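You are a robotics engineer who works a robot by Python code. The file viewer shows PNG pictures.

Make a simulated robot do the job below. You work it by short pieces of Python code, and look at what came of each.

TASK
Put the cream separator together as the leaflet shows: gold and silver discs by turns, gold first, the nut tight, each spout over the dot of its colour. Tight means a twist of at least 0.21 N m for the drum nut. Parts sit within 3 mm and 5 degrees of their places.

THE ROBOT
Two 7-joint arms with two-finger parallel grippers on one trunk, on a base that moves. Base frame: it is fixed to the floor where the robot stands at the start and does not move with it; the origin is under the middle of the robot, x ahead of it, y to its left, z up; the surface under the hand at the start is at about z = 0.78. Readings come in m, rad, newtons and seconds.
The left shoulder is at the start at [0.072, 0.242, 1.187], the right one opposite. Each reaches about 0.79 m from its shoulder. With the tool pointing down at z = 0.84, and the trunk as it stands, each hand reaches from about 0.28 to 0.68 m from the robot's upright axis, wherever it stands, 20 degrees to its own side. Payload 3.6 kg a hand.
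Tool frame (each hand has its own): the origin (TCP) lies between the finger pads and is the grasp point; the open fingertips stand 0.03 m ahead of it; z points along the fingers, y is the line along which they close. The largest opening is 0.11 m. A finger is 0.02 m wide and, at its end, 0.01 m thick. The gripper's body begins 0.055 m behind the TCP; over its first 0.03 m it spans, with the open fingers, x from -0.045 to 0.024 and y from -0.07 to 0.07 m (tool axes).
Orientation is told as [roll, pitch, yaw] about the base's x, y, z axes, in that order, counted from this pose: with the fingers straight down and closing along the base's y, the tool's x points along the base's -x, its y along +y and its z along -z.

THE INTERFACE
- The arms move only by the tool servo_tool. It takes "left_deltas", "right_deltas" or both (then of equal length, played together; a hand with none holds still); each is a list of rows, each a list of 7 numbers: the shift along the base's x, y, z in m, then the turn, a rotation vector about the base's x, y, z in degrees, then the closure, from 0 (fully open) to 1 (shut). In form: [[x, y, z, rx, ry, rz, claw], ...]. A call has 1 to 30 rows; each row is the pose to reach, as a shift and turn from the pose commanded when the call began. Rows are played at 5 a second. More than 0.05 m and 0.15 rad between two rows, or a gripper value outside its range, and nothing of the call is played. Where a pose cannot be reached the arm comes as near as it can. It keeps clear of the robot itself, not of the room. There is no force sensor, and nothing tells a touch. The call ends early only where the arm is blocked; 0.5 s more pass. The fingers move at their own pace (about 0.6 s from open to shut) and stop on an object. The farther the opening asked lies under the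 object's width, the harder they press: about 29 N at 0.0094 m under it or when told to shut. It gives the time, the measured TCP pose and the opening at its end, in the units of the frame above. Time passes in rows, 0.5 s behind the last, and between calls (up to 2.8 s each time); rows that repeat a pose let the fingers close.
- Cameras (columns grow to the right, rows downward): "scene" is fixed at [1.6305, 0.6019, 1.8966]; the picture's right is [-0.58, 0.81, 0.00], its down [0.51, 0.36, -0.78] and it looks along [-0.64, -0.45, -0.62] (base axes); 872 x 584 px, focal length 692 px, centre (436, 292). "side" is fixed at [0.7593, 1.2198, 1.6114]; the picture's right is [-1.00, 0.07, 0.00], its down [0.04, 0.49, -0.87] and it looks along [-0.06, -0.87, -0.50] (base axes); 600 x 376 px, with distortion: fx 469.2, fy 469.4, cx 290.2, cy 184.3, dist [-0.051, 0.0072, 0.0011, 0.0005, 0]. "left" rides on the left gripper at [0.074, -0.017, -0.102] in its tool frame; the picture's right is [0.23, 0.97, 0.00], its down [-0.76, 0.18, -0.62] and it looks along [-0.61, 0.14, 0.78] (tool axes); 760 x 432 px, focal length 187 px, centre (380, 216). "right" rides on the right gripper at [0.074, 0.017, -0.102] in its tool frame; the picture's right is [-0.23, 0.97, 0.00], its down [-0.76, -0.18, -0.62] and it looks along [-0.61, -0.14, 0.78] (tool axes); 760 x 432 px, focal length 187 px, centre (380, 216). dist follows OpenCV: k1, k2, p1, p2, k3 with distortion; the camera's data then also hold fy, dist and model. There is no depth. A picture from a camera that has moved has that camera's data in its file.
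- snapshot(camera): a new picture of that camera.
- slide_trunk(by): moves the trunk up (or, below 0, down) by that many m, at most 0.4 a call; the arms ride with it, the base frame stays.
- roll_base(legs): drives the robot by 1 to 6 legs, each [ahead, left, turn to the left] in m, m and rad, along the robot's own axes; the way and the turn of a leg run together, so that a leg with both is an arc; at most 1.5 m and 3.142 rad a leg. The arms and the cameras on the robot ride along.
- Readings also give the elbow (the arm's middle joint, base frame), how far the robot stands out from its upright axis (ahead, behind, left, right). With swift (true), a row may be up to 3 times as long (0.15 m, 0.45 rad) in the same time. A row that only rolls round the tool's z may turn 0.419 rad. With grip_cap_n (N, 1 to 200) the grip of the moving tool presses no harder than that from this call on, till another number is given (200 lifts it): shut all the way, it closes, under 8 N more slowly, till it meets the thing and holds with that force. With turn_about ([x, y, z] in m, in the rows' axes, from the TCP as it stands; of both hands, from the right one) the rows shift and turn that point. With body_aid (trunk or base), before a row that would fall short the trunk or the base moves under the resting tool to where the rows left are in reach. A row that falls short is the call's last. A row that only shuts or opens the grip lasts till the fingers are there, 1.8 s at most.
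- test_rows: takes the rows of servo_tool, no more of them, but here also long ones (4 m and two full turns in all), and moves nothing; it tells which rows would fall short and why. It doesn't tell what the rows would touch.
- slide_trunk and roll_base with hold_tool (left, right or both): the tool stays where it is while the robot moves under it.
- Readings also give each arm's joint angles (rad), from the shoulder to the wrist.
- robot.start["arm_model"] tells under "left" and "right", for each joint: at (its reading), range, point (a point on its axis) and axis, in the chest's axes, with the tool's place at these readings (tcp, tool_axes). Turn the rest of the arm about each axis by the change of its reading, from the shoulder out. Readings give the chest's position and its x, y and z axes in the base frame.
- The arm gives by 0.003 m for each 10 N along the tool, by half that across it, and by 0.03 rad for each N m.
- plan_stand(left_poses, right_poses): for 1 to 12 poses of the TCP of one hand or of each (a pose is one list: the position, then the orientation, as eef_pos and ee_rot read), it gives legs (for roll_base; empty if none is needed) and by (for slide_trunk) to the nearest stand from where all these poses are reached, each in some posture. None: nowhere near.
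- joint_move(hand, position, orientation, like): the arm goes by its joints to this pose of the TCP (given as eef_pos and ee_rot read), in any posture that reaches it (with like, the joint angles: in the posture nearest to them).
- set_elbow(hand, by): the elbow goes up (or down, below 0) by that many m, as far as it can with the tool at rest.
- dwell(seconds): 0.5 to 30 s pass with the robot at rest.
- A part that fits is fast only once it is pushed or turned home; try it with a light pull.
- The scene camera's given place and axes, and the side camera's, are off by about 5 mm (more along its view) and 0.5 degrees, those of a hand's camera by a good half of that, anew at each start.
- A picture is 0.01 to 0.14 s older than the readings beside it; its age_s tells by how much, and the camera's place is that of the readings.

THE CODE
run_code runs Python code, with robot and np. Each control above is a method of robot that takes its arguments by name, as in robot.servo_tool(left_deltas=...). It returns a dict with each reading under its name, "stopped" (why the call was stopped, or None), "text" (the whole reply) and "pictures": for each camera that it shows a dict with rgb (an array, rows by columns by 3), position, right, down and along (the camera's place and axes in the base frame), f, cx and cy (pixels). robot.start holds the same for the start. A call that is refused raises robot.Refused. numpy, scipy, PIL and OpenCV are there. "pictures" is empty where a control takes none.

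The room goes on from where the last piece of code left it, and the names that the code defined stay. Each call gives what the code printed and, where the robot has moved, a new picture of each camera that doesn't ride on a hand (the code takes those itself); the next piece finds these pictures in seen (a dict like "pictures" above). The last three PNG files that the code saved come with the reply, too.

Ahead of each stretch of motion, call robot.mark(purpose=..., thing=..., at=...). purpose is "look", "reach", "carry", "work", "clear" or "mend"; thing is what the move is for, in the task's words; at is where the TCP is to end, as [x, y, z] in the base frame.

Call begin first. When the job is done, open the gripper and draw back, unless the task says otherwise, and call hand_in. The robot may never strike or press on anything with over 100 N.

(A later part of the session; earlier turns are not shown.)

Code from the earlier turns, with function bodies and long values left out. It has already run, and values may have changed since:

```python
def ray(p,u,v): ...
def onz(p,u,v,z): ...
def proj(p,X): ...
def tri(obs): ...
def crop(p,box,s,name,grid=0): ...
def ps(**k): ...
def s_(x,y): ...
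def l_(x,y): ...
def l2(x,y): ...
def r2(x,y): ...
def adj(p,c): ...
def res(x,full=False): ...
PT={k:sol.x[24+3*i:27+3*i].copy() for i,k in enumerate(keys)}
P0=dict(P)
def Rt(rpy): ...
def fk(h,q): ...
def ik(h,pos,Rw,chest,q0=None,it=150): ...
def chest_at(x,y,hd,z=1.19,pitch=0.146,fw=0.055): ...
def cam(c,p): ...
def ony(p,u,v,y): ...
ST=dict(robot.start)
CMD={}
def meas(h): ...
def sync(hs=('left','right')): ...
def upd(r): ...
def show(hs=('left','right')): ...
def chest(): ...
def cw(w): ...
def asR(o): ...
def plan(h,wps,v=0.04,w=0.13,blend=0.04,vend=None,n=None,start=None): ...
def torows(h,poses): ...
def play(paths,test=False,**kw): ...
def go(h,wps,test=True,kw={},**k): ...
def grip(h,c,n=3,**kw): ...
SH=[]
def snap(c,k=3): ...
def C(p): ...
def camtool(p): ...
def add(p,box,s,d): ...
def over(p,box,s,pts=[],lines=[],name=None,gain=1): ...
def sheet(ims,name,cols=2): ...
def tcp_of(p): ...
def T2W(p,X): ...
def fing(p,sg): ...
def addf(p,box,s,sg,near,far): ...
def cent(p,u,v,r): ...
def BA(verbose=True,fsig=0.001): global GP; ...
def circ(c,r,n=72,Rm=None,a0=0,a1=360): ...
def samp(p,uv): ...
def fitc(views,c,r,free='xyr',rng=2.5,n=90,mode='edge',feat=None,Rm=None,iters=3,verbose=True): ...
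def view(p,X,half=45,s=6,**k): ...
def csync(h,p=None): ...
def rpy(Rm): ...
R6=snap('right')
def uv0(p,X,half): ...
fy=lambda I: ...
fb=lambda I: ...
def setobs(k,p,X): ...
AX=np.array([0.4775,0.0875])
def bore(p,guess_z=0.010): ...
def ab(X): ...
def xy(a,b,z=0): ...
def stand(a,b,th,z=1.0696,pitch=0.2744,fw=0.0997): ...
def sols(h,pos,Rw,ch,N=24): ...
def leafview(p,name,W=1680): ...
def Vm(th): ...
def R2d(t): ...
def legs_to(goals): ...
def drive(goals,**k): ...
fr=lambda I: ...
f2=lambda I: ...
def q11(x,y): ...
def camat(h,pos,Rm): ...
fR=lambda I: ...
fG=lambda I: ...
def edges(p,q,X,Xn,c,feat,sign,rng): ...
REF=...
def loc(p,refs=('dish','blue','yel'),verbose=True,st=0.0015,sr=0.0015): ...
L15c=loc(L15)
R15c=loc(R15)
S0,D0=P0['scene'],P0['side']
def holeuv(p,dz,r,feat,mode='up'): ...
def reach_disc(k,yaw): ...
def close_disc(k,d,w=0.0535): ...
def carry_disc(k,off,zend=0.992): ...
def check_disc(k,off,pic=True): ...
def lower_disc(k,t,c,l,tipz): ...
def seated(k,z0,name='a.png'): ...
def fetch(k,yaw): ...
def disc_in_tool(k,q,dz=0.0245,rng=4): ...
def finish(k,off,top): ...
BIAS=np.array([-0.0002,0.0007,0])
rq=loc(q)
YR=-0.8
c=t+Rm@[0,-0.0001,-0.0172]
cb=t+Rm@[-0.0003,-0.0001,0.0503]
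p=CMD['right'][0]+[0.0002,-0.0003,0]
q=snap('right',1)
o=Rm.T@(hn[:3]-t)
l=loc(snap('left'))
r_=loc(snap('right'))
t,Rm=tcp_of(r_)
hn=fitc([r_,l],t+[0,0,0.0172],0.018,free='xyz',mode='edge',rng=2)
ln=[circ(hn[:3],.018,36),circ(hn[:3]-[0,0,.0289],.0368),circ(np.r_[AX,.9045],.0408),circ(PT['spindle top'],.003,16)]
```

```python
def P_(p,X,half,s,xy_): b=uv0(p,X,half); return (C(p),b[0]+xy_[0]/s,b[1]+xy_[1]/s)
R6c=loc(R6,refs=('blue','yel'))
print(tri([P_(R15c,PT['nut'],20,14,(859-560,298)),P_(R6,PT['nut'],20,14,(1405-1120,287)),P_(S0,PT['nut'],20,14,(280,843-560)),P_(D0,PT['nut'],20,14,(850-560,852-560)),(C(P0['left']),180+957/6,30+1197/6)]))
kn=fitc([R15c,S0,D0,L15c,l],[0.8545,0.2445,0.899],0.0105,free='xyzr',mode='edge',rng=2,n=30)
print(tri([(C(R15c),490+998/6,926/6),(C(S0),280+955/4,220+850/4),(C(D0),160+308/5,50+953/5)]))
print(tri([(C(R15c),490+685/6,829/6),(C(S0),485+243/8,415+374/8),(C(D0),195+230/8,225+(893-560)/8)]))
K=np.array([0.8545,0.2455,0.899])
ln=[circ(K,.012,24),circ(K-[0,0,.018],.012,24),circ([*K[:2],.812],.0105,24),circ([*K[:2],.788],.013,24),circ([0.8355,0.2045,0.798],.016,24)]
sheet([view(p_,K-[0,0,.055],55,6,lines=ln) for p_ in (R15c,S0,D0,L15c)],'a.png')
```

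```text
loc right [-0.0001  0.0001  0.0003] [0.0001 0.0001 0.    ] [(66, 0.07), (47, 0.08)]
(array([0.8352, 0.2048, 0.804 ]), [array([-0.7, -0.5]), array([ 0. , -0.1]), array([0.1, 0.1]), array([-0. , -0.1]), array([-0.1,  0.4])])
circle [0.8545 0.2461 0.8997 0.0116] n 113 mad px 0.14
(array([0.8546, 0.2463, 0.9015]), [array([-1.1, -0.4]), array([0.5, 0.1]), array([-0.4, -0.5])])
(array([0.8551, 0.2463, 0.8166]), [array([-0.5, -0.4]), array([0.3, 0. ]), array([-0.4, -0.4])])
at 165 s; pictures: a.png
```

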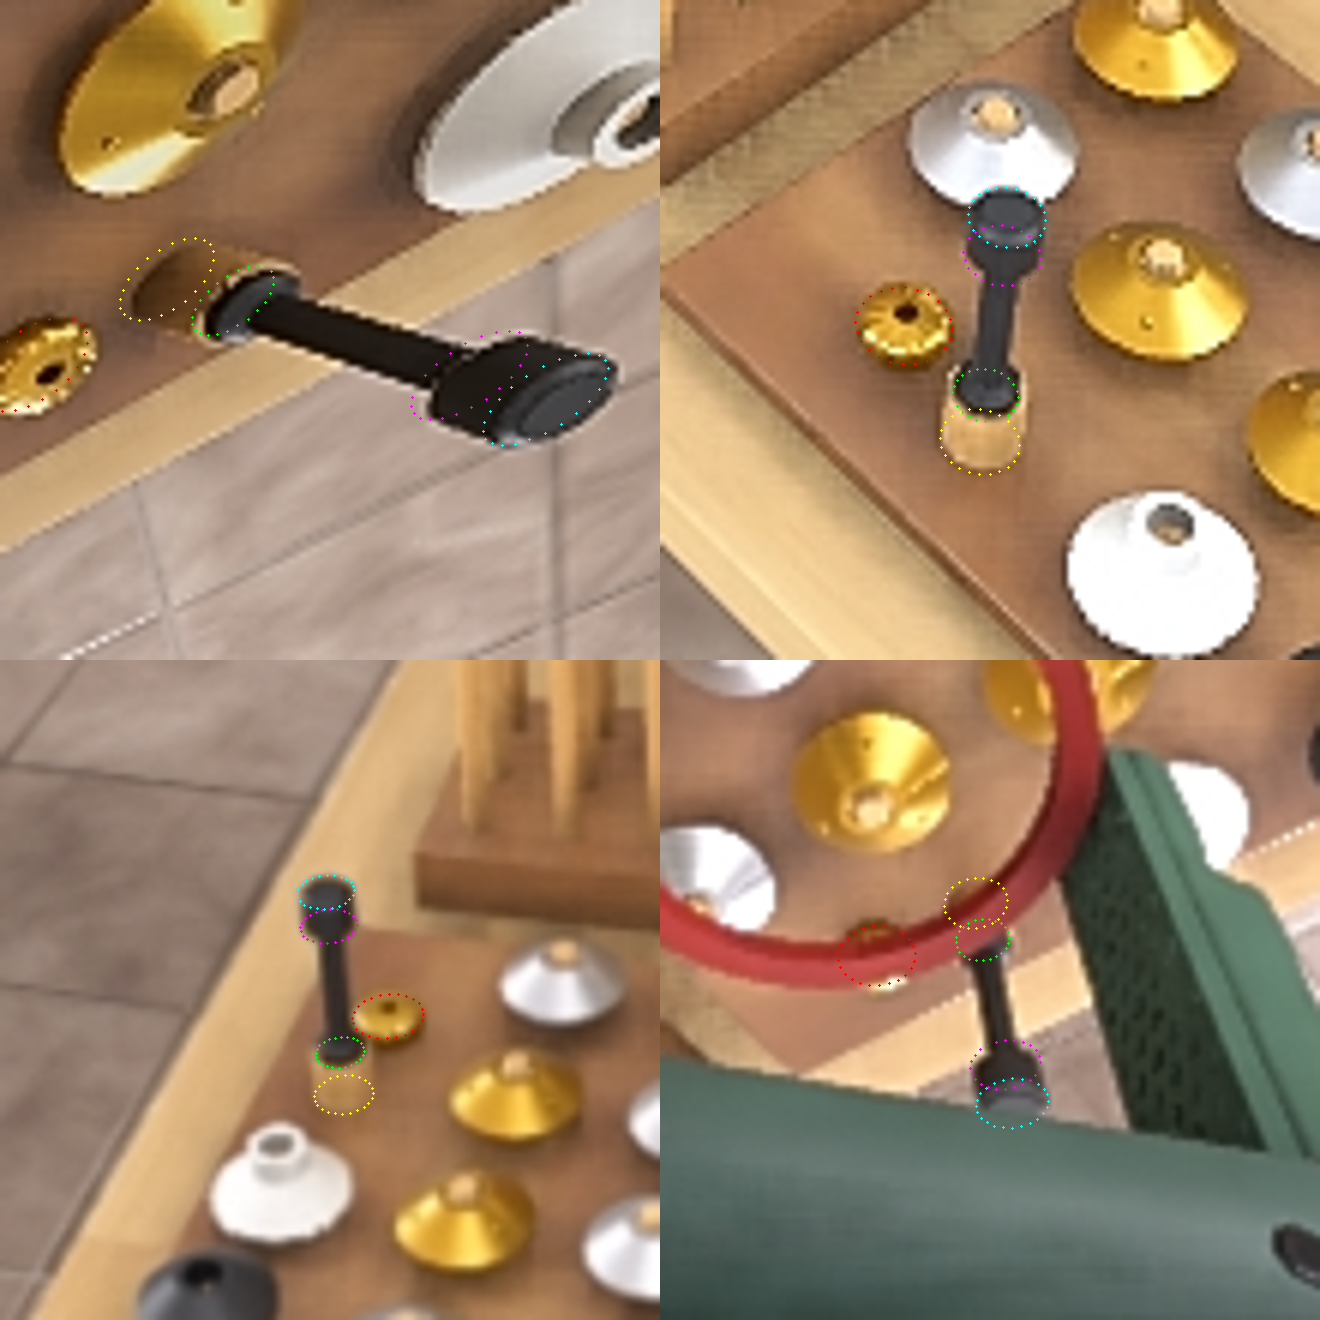

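```python
NUT=np.array([0.8352,0.2048,0.804]); PLUG=np.array([0.8548,0.2463,0.9015])
p=CMD['right'][0]+[0,0,0.004]; Rm=CMD['right'][1]
robot.mark(purpose='clear',thing='drum hood',at=[0.335,-0.078,1.035])
play({'right':[(p,Rm,cw(0.07)),(p,Rm,cw(0.09))]})
robot.mark(purpose='reach',thing='drum nut',at=[*NUT[:2],0.8205])
pr=plan('right',[([*p[:2],1.04],YR),([0.335,-0.078,1.035],-0.75,cw(0.07))],blend=0.03,v=0.04)
G=NUT[:2]+[0.0003,-0.001]
pl=plan('left',[([0.78,0.225,1.0],-1.7),([*G,0.95],-1.87),([*G,0.862],-1.87,cw(0.05))],blend=0.03,v=0.04)
assert play({'right':pr,'left':pl},test=True); play({'right':pr,'left':pl}); show()
```

```text
test: every row is in reach
left [0.8378, 0.2038, 0.861] [-0.001, 0.0, -1.871] w 0.0498 err mm [ 2.3  0.  -1. ] q [1.798, 0.452, -1.511, 0.981, 2.133, -1.92, -0.122]
right [0.334, -0.0786, 1.0366] [0.002, 0.0, -0.755] w 0.0692 err mm [-1.  -0.6  1.6] q [2.522, 1.115, -1.785, 2.119, -1.878, 2.185, -2.74]
at 168 s; pictures: scene, side
```

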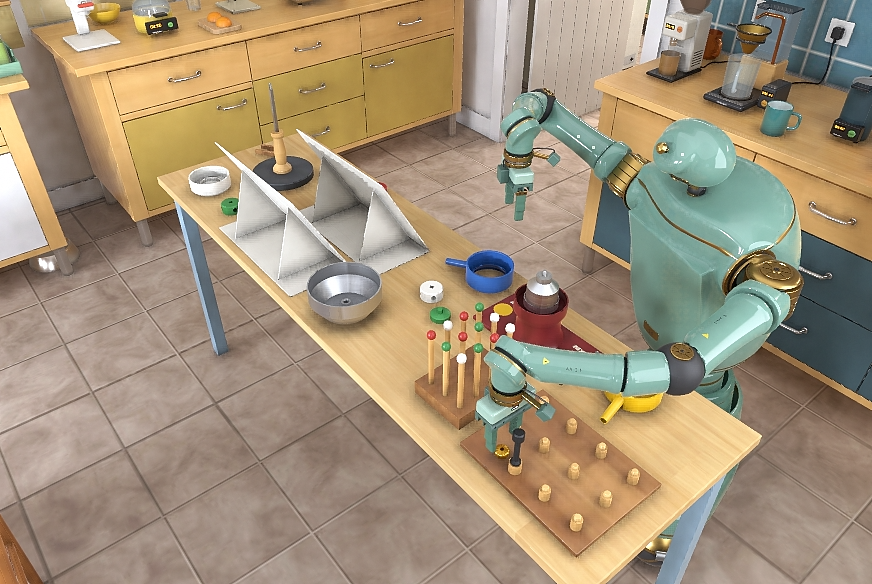

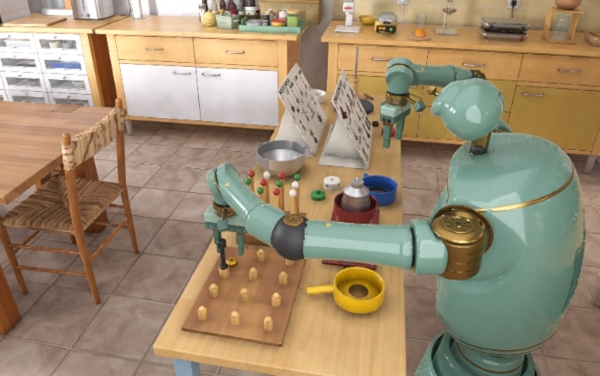

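```python
l=snap('left'); t,Rm=tcp_of(l); print(t,rpy(Rm),(t-CMD['left'][0])*1e3)
r_=loc(snap('right'))
nh=fitc([l],NUT,0.0038,free='xyr',mode='up',feat=fG,rng=3,n=30); print(Rm.T@(nh[:3]-t))
hn=fitc([r_],[*AX,0.9675],0.018,free='xyz',mode='edge',rng=2)
ln=[circ(nh[:3],nh[3],20),circ([*nh[:2],.798],.016,36),circ(PLUG,.012,24),circ([*PLUG[:2],.8166],.0105,24)]
sheet([view(l,NUT+[0,.005,.015],60,7,lines=ln),view(r_,[*AX,.94],84,5,lines=[circ(hn[:3],hn[3],36),circ(PT['spindle top'],.003,16)])],'a.png')
```

```text
[0.8363 0.2032 0.8644] [-0.001  -0.0012 -1.8701] [ 0.8325 -0.6105  2.3741]
loc right [ 0.0001 -0.0011  0.0002] [-0.001   0.0026  0.0002] [(59, 0.23), 0, (66, 0.16)]
circle [0.8345 0.2011 0.804  0.004 ] n 30 mad px 0.08
[-0.0025 -0.0011  0.0604]
circle [0.4768 0.0873 0.9681 0.018 ] n 86 mad px 0.12
at 168 s; pictures: a.png
```

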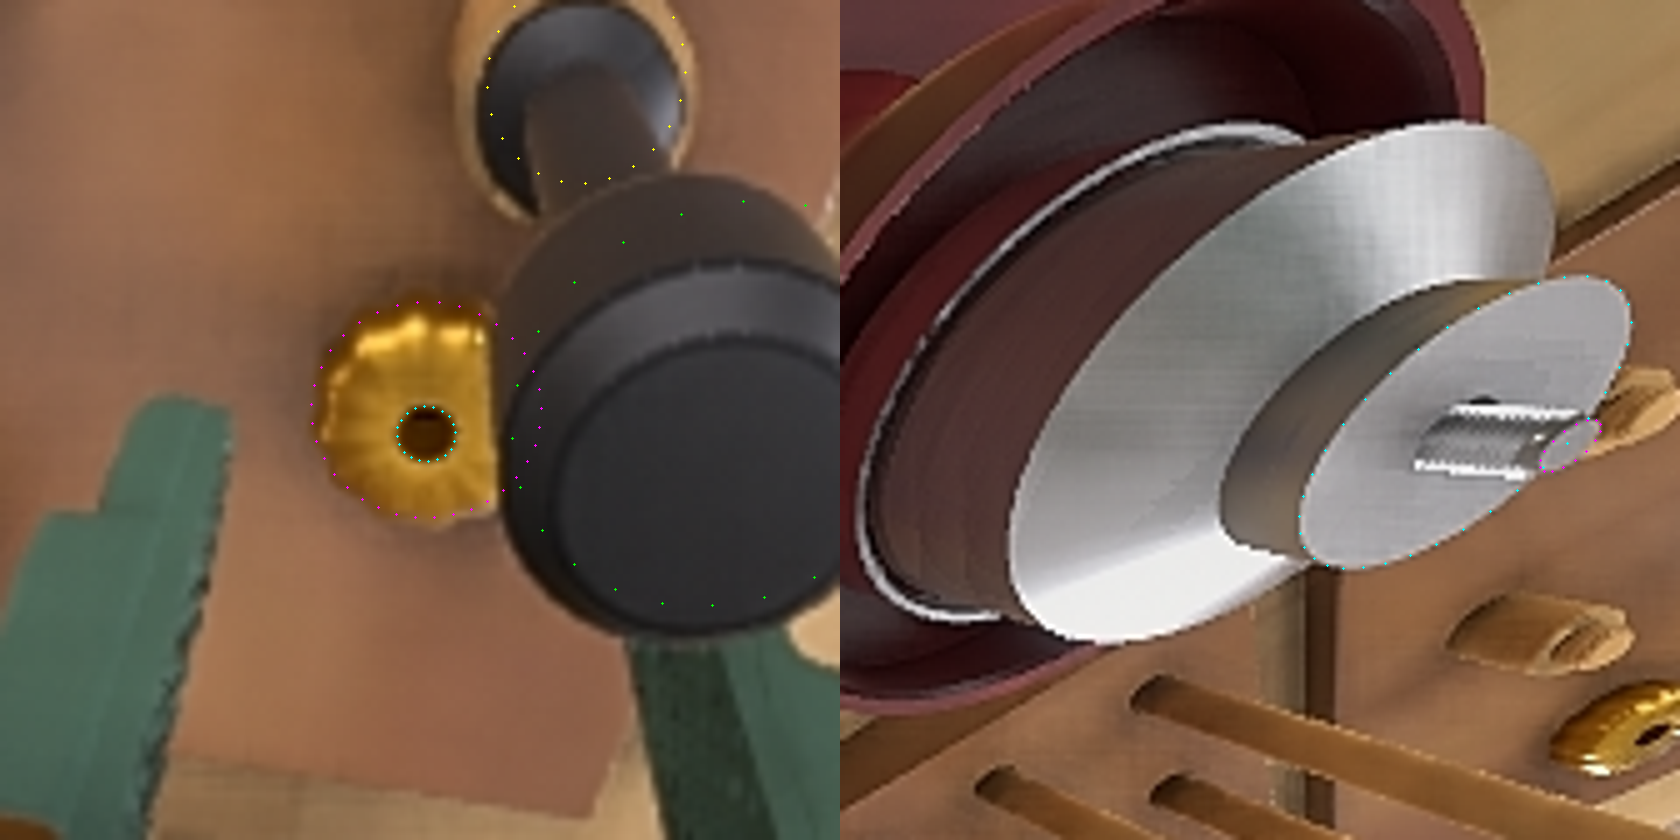

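```python
kn=fitc([l],PLUG+[-0.001,-0.003,0],0.0095,free='xyr',mode='edge',rng=4,n=60); print('plug in tool',Rm.T@(kn[:3]-t))
d=(Rm@[-0.0018,-0.0012,0])*[1,1,0]
p=CMD['left'][0]+d
go('left',[(p+[0,0,-0.006],),([*p[:2],0.8203],None,cw(0.046))],v=0.012,blend=0.004); show(['left'])
```

```text
circle [0.8546 0.242  0.9015 0.0094] n 54 mad px 0.28
plug in tool [ 0.0425  0.006  -0.0372]
left [0.8345, 0.2023, 0.8215] [-0.001, 0.0, -1.871] w 0.0468 err mm [ 0.7 -0.1  1.2] q [1.723, 0.438, -1.506, 0.962, 2.053, -1.836, -0.169]
at 169 s; pictures: scene, side
```

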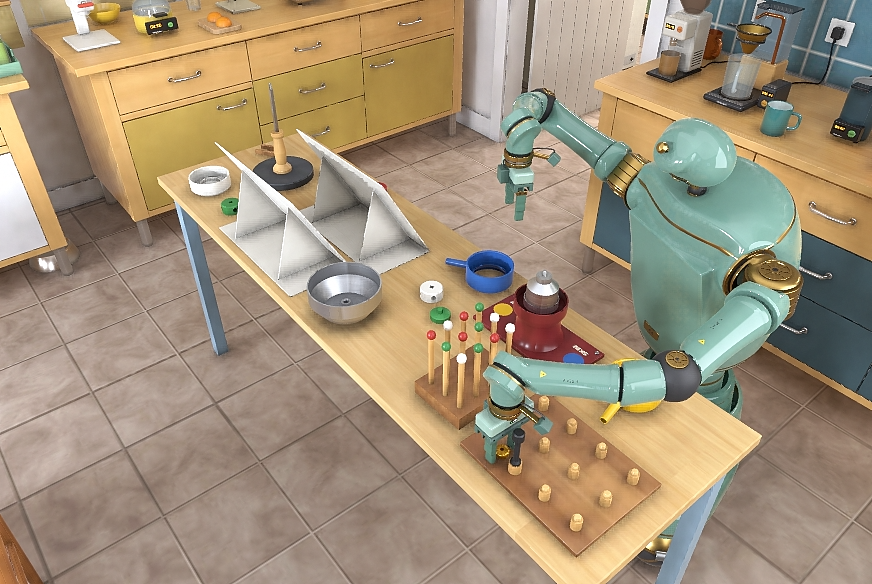

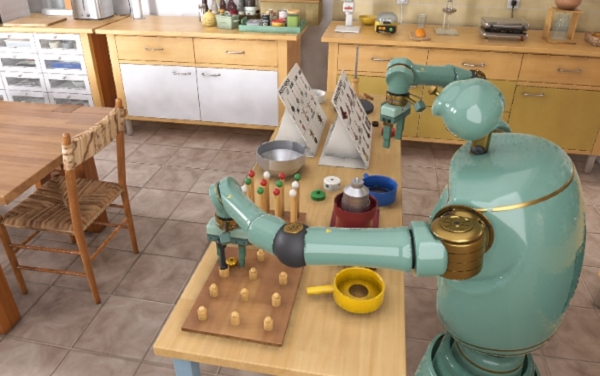

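```python
l2=snap('left'); t,Rm=tcp_of(l2); print(t,rpy(Rm),(t-CMD['left'][0])*1e3)
nh=fitc([l2],[*t[:2],0.804],0.004,free='xyr',mode='up',feat=fG,rng=3,n=30); print(Rm.T@(nh[:3]-t))
s=snap('scene');r2=snap('right')
ln=[circ(nh[:3],nh[3],20),circ([*nh[:2],.798],.016,36),circ([*nh[:2],.788],.016,36),fing(l2,1),fing(l2,-1)]
sheet([view(l2,NUT,50,8,lines=ln),view(s,NUT+[0,0,.04],50,8,lines=ln)],'a.png')
```

```text
[0.8339 0.2019 0.824 ] [-0.0006 -0.0011 -1.871 ] [ 0.0892 -0.5405  3.6722]
circle [0.8343 0.2013 0.804  0.0042] n 30 mad px 0.12
[-0.0005  0.0006  0.02  ]
at 169 s; pictures: a.png
```

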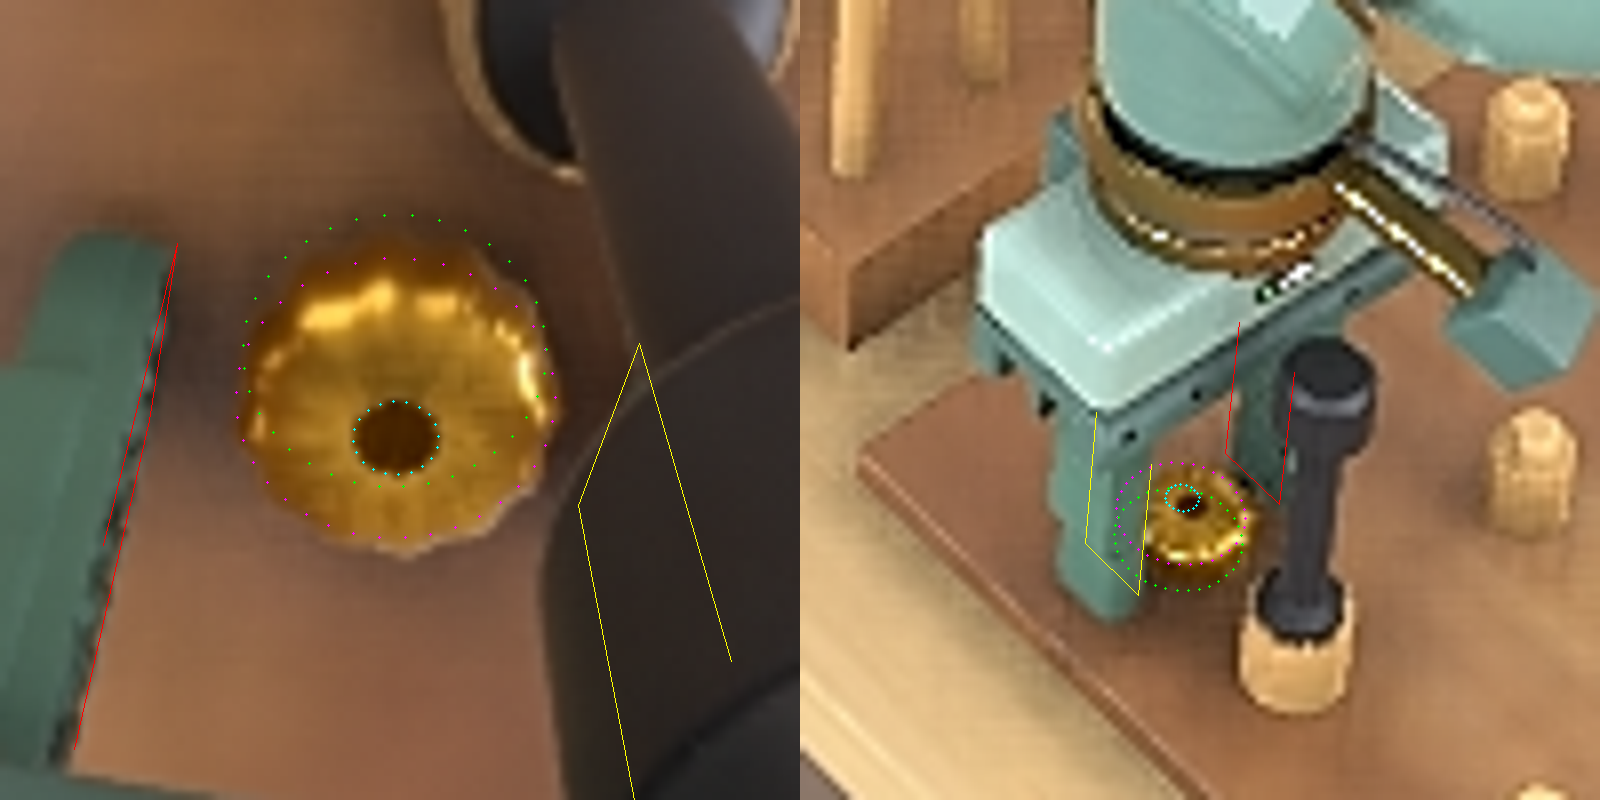

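```python
r2c=loc(r2); u,v=proj(C(r2c),NUT)[0]; print(u,v)
d2=snap('side')
ln=[circ(NUT,.004,20),circ([*NUT[:2],.798],.0165,36),circ([*NUT[:2],.788],.0165,36),fing(l2,1),fing(l2,-1)]
sheet([over(r2c,(int(u)-50,int(v)-45,int(u)+50,int(v)+55),8,lines=ln),view(d2,NUT+[0,0,.02],25,16,lines=ln)],'a.png')
```

```text
loc right [ 0.     -0.0011  0.0002] [-0.0011  0.0027  0.    ] [(59, 0.2), 0, (66, 0.18)]
701.7026493512924 149.48357432626682
at 169 s; pictures: a.png
```

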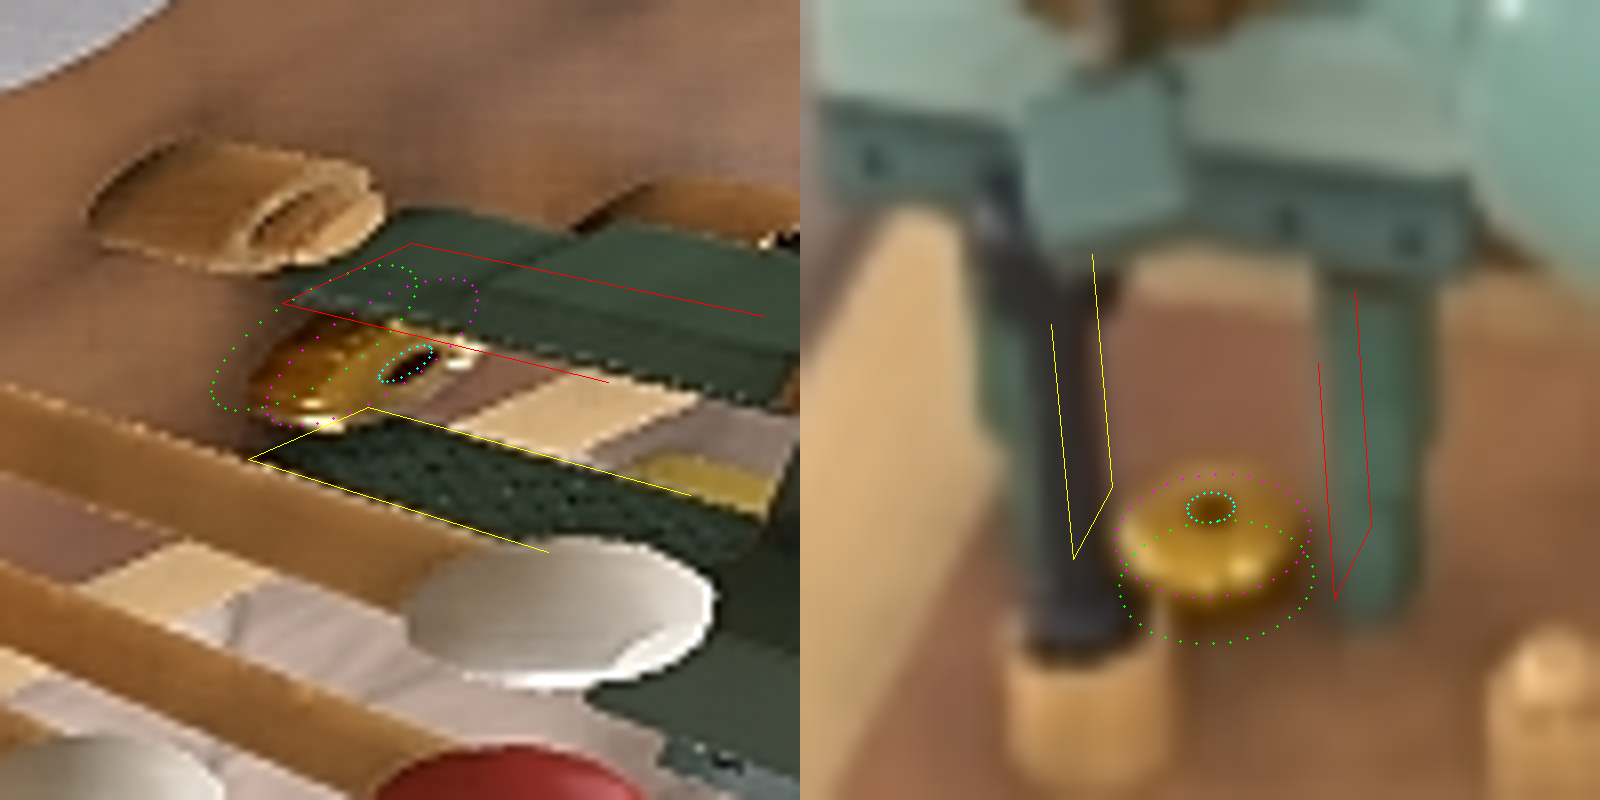

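```python
u0=proj(C(l2),nh[:3])[0]
go('left',[(CMD['left'][0]+[0.0003,0.0002,0.0032],None,cw(0.042))]); show(['left'])
```

```text
left [0.8344, 0.2023, 0.8215] [-0.001, 0.0, -1.871] w 0.0417 err mm [ 0.3 -0.3 -2. ] q [1.724, 0.443, -1.506, 0.97, 2.053, -1.838, -0.162]
at 170 s; pictures: scene, side
```

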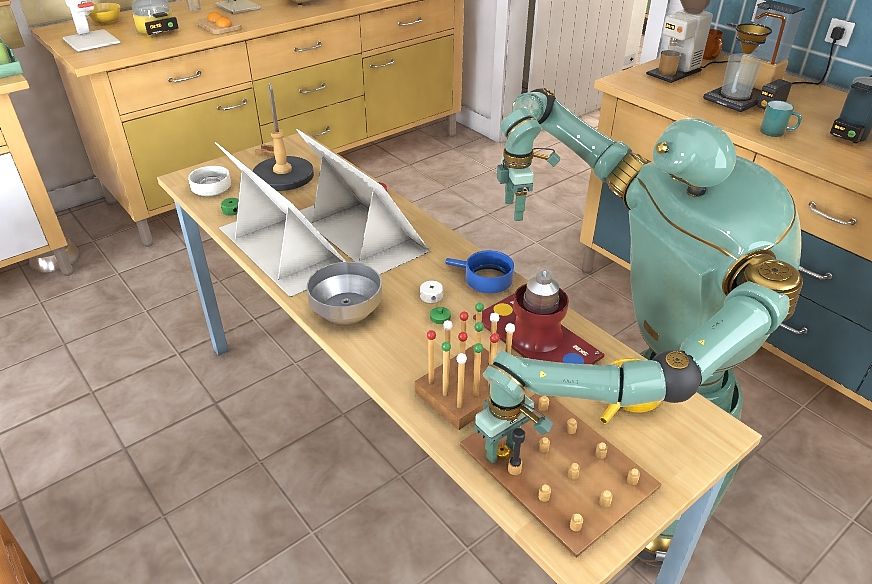

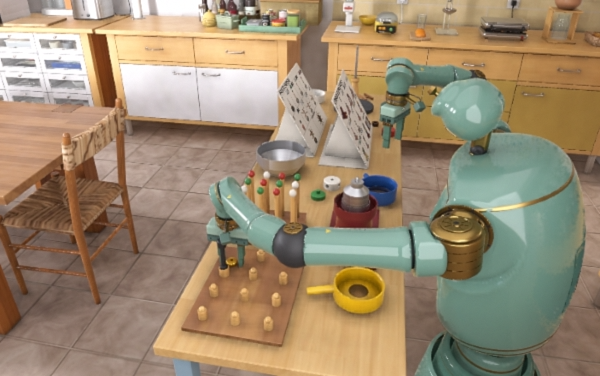

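```python
l3=snap('left'); t,Rm=tcp_of(l3); print(t,rpy(Rm),(t-CMD['left'][0])*1e3)
nh=fitc([l3],[*t[:2],t[2]-0.021],0.004,free='xyr',mode='up',feat=fG,rng=3,n=30); print(Rm.T@(nh[:3]-t), u0,proj(C(l3),nh[:3])[0])
r3=snap('right')
b=(650,105,750,205)
sheet([over(r2,b,6),over(r3,b,6),over(l2,(335,135,435,235),6),over(l3,(335,135,435,235),6)],'a.png')
```

```text
[0.8339 0.202  0.8239] [-0.0012 -0.0007 -1.8712] [-0.2701 -0.6835  0.4332]
circle [0.8344 0.2007 0.8029 0.0042] n 30 mad px 0.11
[-0.0011  0.0009  0.021 ] [381.5148 191.8536] [381.7329 191.8774]
at 170 s; pictures: a.png
```

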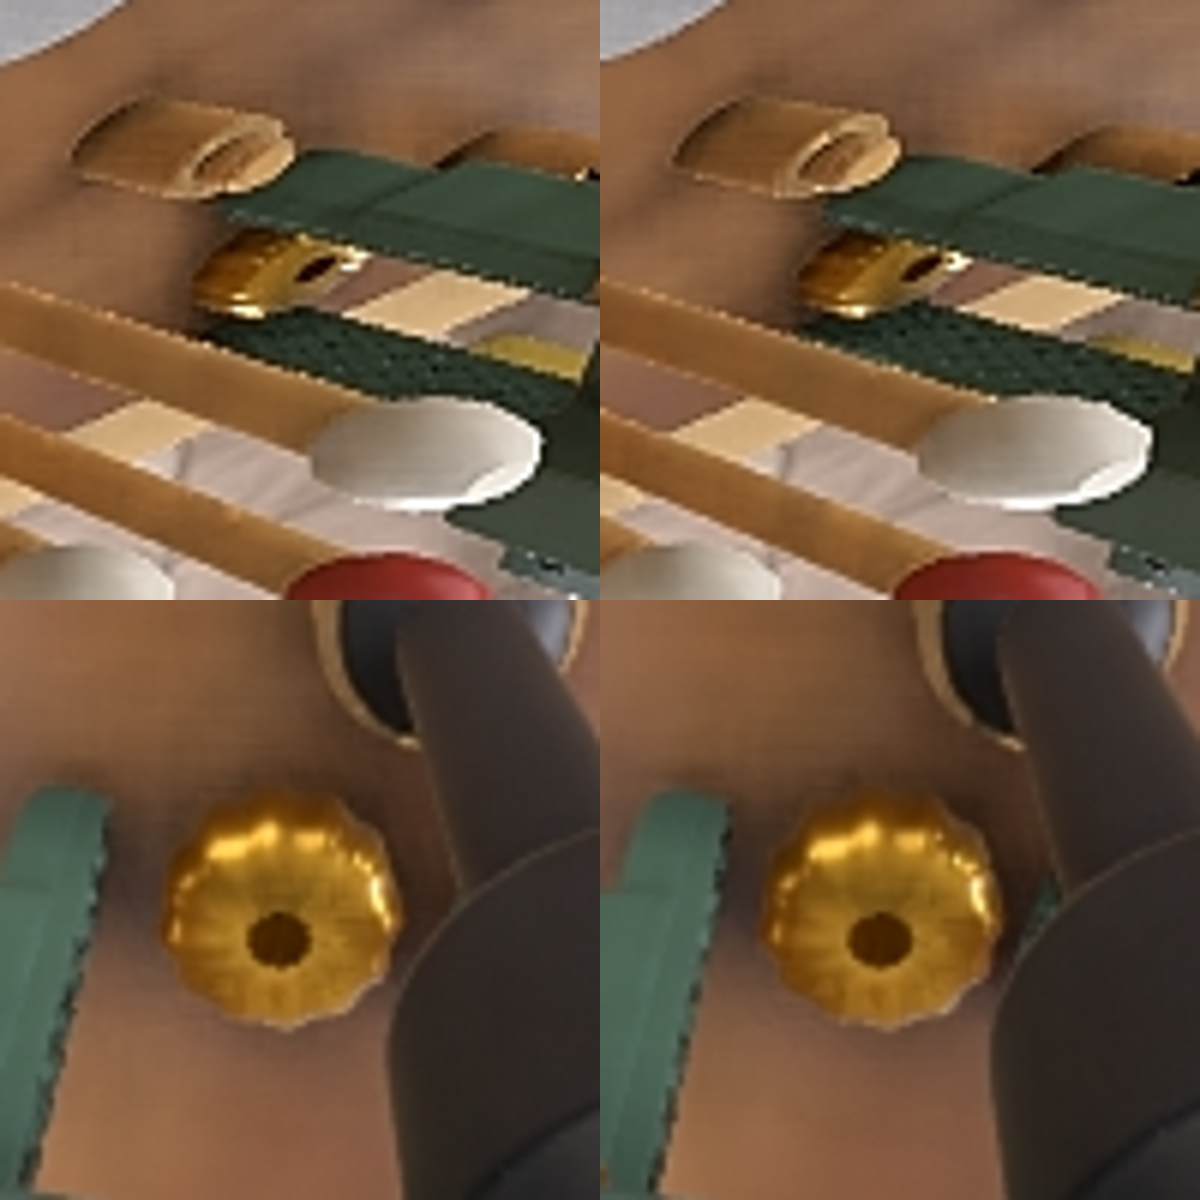

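```python
p=CMD['left'][0]+[0.0002,0,0.0024]; Rm=CMD['left'][1]
play({'left':[(p,Rm,cw(0.040)),(p,Rm,cw(0.038)),(p,Rm,cw(0.027)),(p,Rm,cw(0.027))]}); show(['left'])
```

```text
left [0.8335, 0.2023, 0.8263] [-0.002, 0.002, -1.871] w 0.0316 err mm [-0.8 -0.3  0.4] q [1.73, 0.438, -1.504, 0.962, 2.059, -1.848, -0.164]
at 171 s; pictures: scene, side
```

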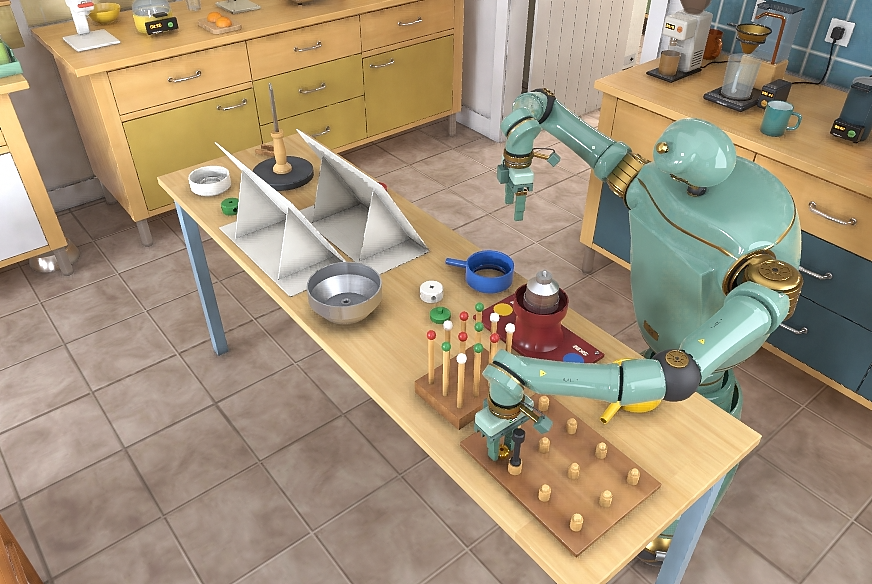

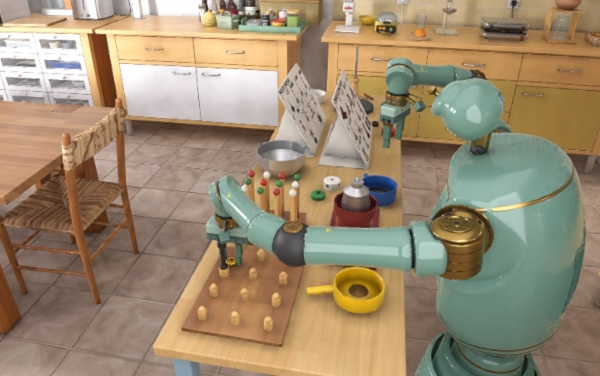

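```python
l4=snap('left'); t,Rm=tcp_of(l4); print(t,rpy(Rm),(t-CMD['left'][0])*1e3)
nh=fitc([l4],[*t[:2],t[2]-0.021],0.004,free='xyr',mode='up',feat=fG,rng=3,n=30); print(Rm.T@(nh[:3]-t), u0,proj(C(l4),nh[:3])[0])
r4=snap('right')
sheet([over(r3,b,6),over(r4,b,6),over(l3,(335,135,435,235),6),over(l4,(335,135,435,235),6)],'a.png')
for yw in(-0.5,0,0.2,0.3,0.4,-5.2,-5.3,-5.4):
    q0=np.array([2.41,0,-1.81,1.57,2.64,-1.63,1.63+yw+0.9]); q,e,el=ik('left',[*AX,1.0],Rt([0,0,yw]),chest(),np.clip(q0,-3,3)); print(yw,q.round(2),round(e,4))
```

```text
[0.8356 0.2014 0.8264] [-0.0009  0.0003 -1.8694] [ 1.3227 -1.2046  0.4649]
circle [0.8361 0.2023 0.8054 0.0041] n 30 mad px 0.11
[0.0009 0.0002 0.021 ] [381.5148 191.8536] [381.4993 189.5591]
-0.5 [ 2.42  0.   -1.81  1.57  2.65 -1.64  2.03] 0.0001
0 [ 2.42  0.   -1.81  1.57  2.65 -1.64  2.53] 0.0001
0.2 [ 2.42  0.   -1.81  1.57  2.65 -1.64  2.73] 0.0001
0.3 [ 2.42  0.   -1.81  1.57  2.65 -1.64  2.83] 0.0001
0.4 [ 2.42  0.   -1.81  1.57  2.65 -1.64  2.93] 0.0001
-5.2 [ 2.42  0.   -1.81  1.57  2.65 -1.64 -2.67] 0.0001
-5.3 [ 2.42  0.   -1.81  1.57  2.65 -1.64 -2.77] 0.0001
-5.4 [ 2.42  0.   -1.81  1.57  2.65 -1.64 -2.87] 0.0001
at 171 s; pictures: a.png
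```

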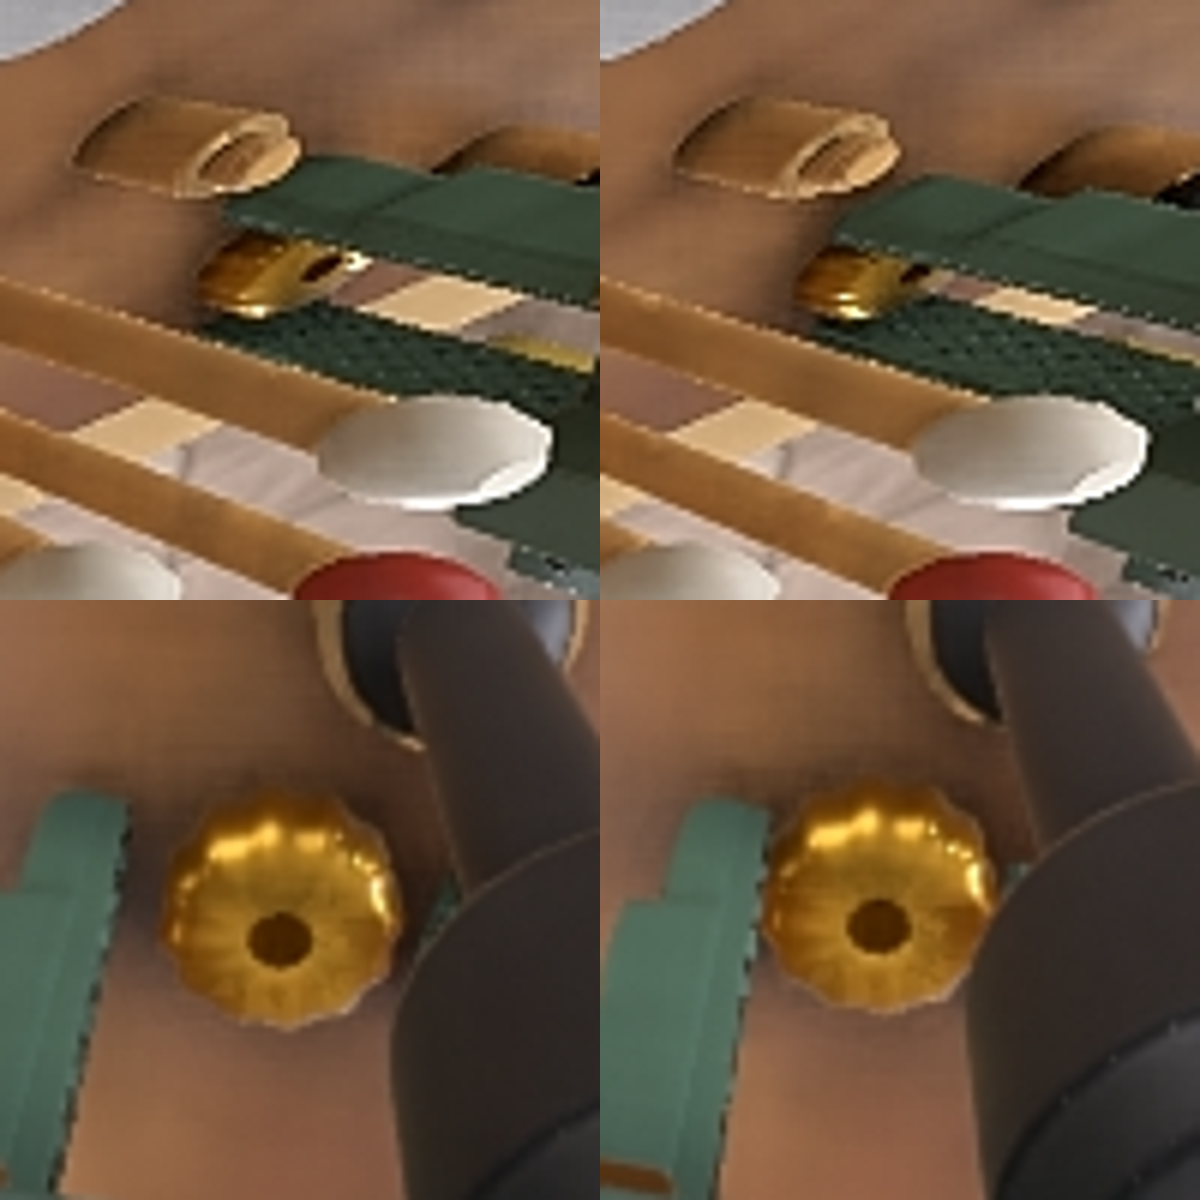

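```python
offN=np.array([0.001,0.0002,0.0204]); Y0=0.25
T=np.r_[AX,0]-(Rt([0,0,Y0])@offN)*[1,1,0]+BIAS; p=CMD['left'][0]
robot.mark(purpose='carry',thing='drum nut',at=[*T[:2],1.012])
go('left',[([*p[:2],0.965],-1.87),([0.68,0.215,1.045],-0.85),([*T[:2],1.048],Y0),([*T[:2],1.020],Y0)],blend=0.025,v=0.04,w=0.135); show(['left'])
```

```text
left [0.4774, 0.0891, 1.0181] [0.008, -0.002, 0.252] w 0.0316 err mm [-0.9  0.8 -1.9] q [2.555, -0.031, -1.913, 1.538, 2.791, -1.578, 2.656]
at 176 s; pictures: scene, side
```

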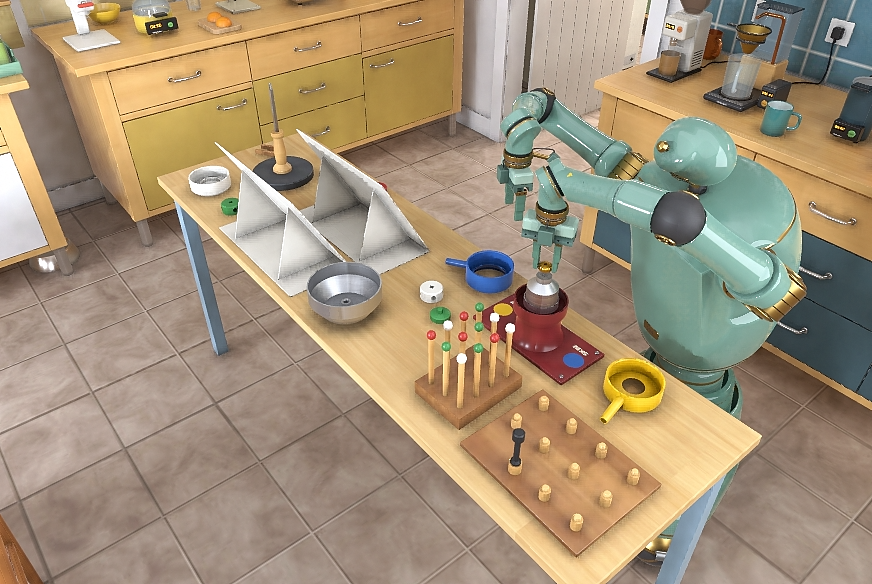

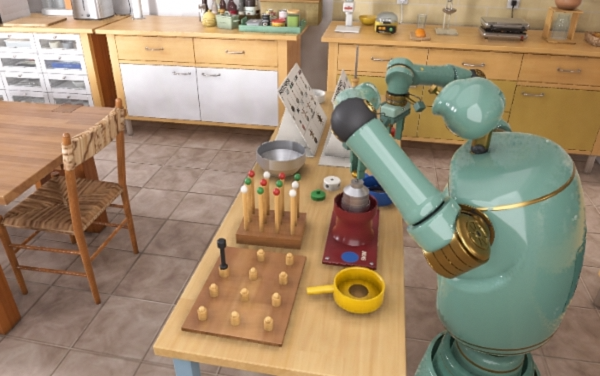

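```python
REF['neck']=(np.r_[0.4770,0.0874,0.9679],0.018,lambda I:I[...,2],-1,12)
l=loc(snap('left'));r_=loc(snap('right')); t,Rm=tcp_of(l); print(t,rpy(Rm),(t-CMD['left'][0])*1e3)
nh=fitc([l],t+Rm@offN,0.0041,free='xyr',mode='up',feat=fG,rng=3,n=30); print(Rm.T@(nh[:3]-t))
c=nh[:3]
ln=[circ(c,.0041,20),circ(c-[0,0,.003],.0165,36),circ(c-[0,0,.012],.0165,36),circ(PT['spindle top'],.003,16),circ(REF['neck'][0],.018,36),fing(l,1),fing(l,-1)]
sheet([view(l,c-[0,0,.02],60,7,lines=ln),view(r_,c-[0,0,.012],60,7,lines=ln)],'a.png')
```

```text
loc left [-0.0001 -0.0015 -0.0027] [-0.0017  0.0014  0.0012] [(51, 0.09), (38, 0.06), (66, 0.07)]
loc right [ 0.0006 -0.0009 -0.0006] [-0.0008  0.0016  0.0002] [(54, 0.2), 0, (66, 0.09)]
[0.4784 0.0874 1.0196] [ 0.0088 -0.006   0.2521] [ 0.0611 -0.8801 -0.3549]
circle [0.4774 0.0875 0.9992 0.004 ] n 30 mad px 0.06
[0.0011 0.0002 0.0204]
at 176 s; pictures: a.png
```

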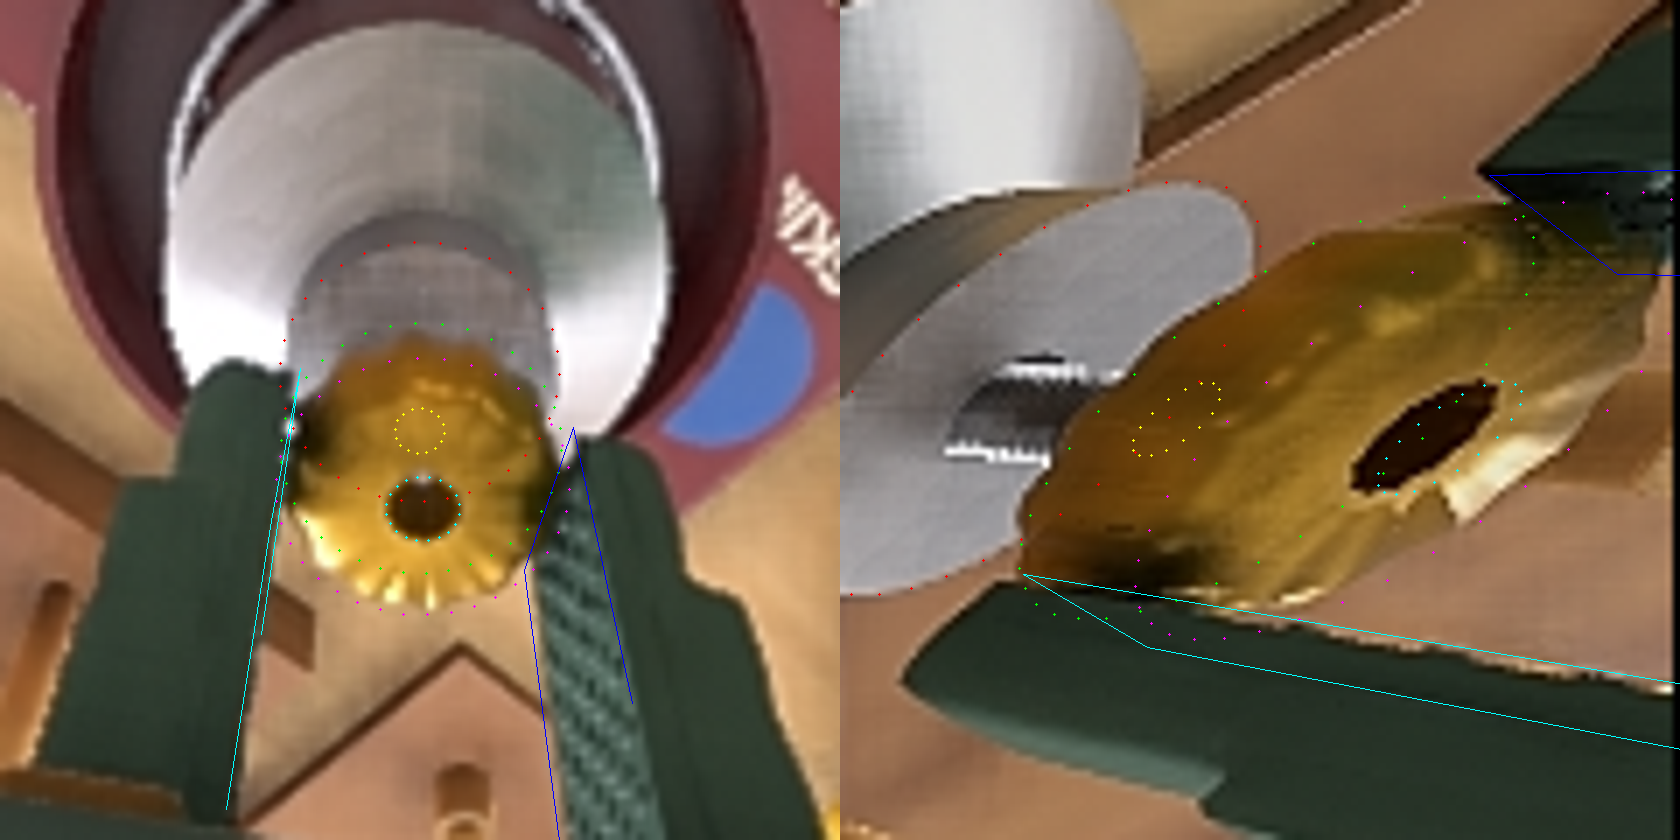

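```python
nh=fitc([l,r_],c+[0.0005,0,-0.001],0.004,free='xyzr',mode='up',feat=fG,rng=3.5,n=40); print('in tool',Rm.T@(nh[:3]-t))
nk=fitc([(l,110,280),r_],REF['neck'][0],0.018,free='xyz',mode='edge',rng=2)
nk1=fitc([(l,110,280)],nk[:3],0.018,free='xy',mode='edge',rng=2)
nk2=fitc([r_],nk[:3],0.018,free='xy',mode='edge',rng=2)
rr=[p for p in SH if p['name']=='right'][-5]; rr=loc(rr)
st=fitc([rr],PT['spindle top'],0.003,free='xy',mode='down',feat=lambda I:I[...,2],rng=2,n=24)
view(rr,PT['spindle top']-[0,0,.005],25,16,lines=[circ(st[:3],.003,16),circ([*st[:2],.968],.004,20)],name='a.png')
```

```text
circle [0.4787 0.0882 0.9968 0.0042] n 80 mad px 0.13
in tool [-0.0004  0.0005  0.0228]
circle [0.4779 0.0877 0.9668 0.018 ] n 150 mad px 0.13
circle [0.4778 0.0879 0.9668 0.018 ] n 79 mad px 0.13
circle [0.4779 0.0877 0.9668 0.018 ] n 73 mad px 0.12
loc right [ 0.0001 -0.0011  0.0002] [-0.001   0.0026  0.0002] [(59, 0.23), 0, (66, 0.16)]
circle [0.4772 0.0872 0.9813 0.003 ] n 23 mad px 0.12
at 176 s; pictures: a.png
```

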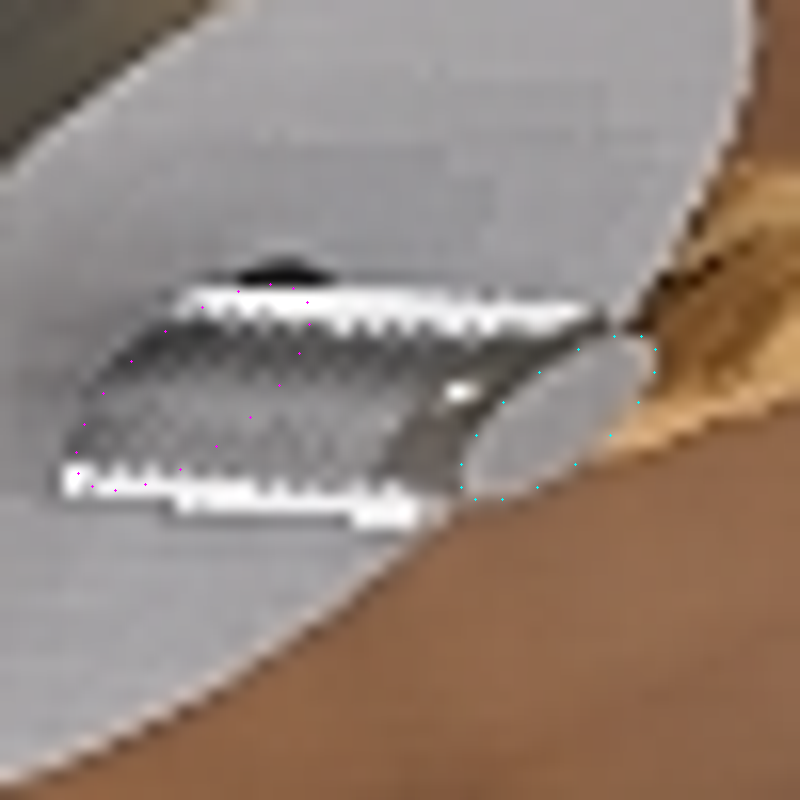

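```python
offN=np.array([-0.0003,0.0004,0.0228])
p,Rc=CMD['left']; cN=p+Rc@offN+[-0.0004,-0.0006,0]
Rn=Rt([-0.005,0.003,Y0])
go('left',[(cN-Rn@offN+[0,0,-0.004],Rn),(cN-Rn@offN+[0,0,-0.0105],Rn)],v=0.003,blend=0.002); show(['left'])
```

```text
left [0.4772, 0.0864, 1.009] [-0.003, 0.002, 0.249] w 0.0316 err mm [-0.8 -1.4 -0.5] q [2.538, -0.028, -1.918, 1.557, 2.754, -1.541, 2.655]
at 177 s; pictures: scene, side
```

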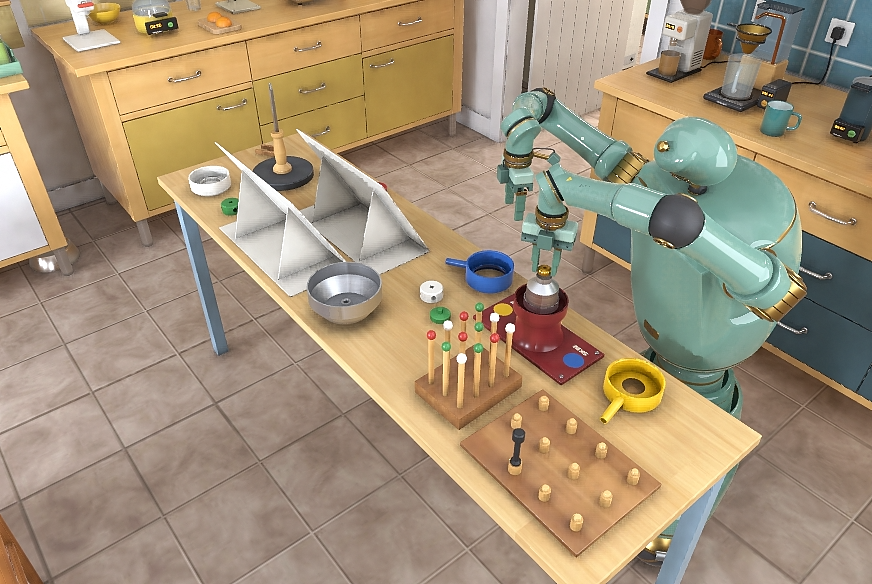

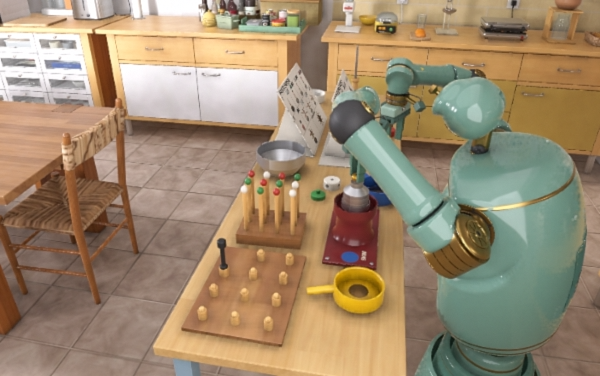

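```python
def nutz(name='a.png',z0=None):
    l=snap('left');r_=loc(snap('right'),verbose=False); lc=loc(l,verbose=False); t,Rm=tcp_of(lc)
    nk=fitc([r_],[0.4779,0.0877,0.9668],0.018,free='xy',mode='edge',rng=2,verbose=False)
    print('tcp',t,rpy(Rm),'err',(t-CMD['left'][0])*1e3,'raw rpy',rpy(tcp_of(l)[1]),'cmd yaw',rpy(CMD['left'][1])[2].round(4),'w',ST['left_width'])
    c=t+Rm@offN
    ln=[circ(c,.0041,20),circ(c-[0,0,.0096],.0162,36),circ([0.4783,0.0876,0.980],.003,16),circ(nk[:3],.018,36)]
    sheet([view(lc,c-[0,0,.005],40,10,lines=ln),view(r_,[*AX,.978],57,7,lines=ln)],name)
    return lc,r_,c
l,r_,c=nutz(); nh=fitc([l,r_],c,0.0042,free='xyz',mode='up',feat=fG,rng=3,n=40)
```

```text
tcp [0.4785 0.0863 1.0099] [-0.0002  0.0005  0.2517] err [ 0.5141 -1.4315  0.3678] raw rpy [-0.0021  0.0018  0.2518] cmd yaw 0.25 w 0.0316
circle [0.478  0.0867 0.9881 0.0042] n 80 mad px 0.14
at 177 s; pictures: a.png
```

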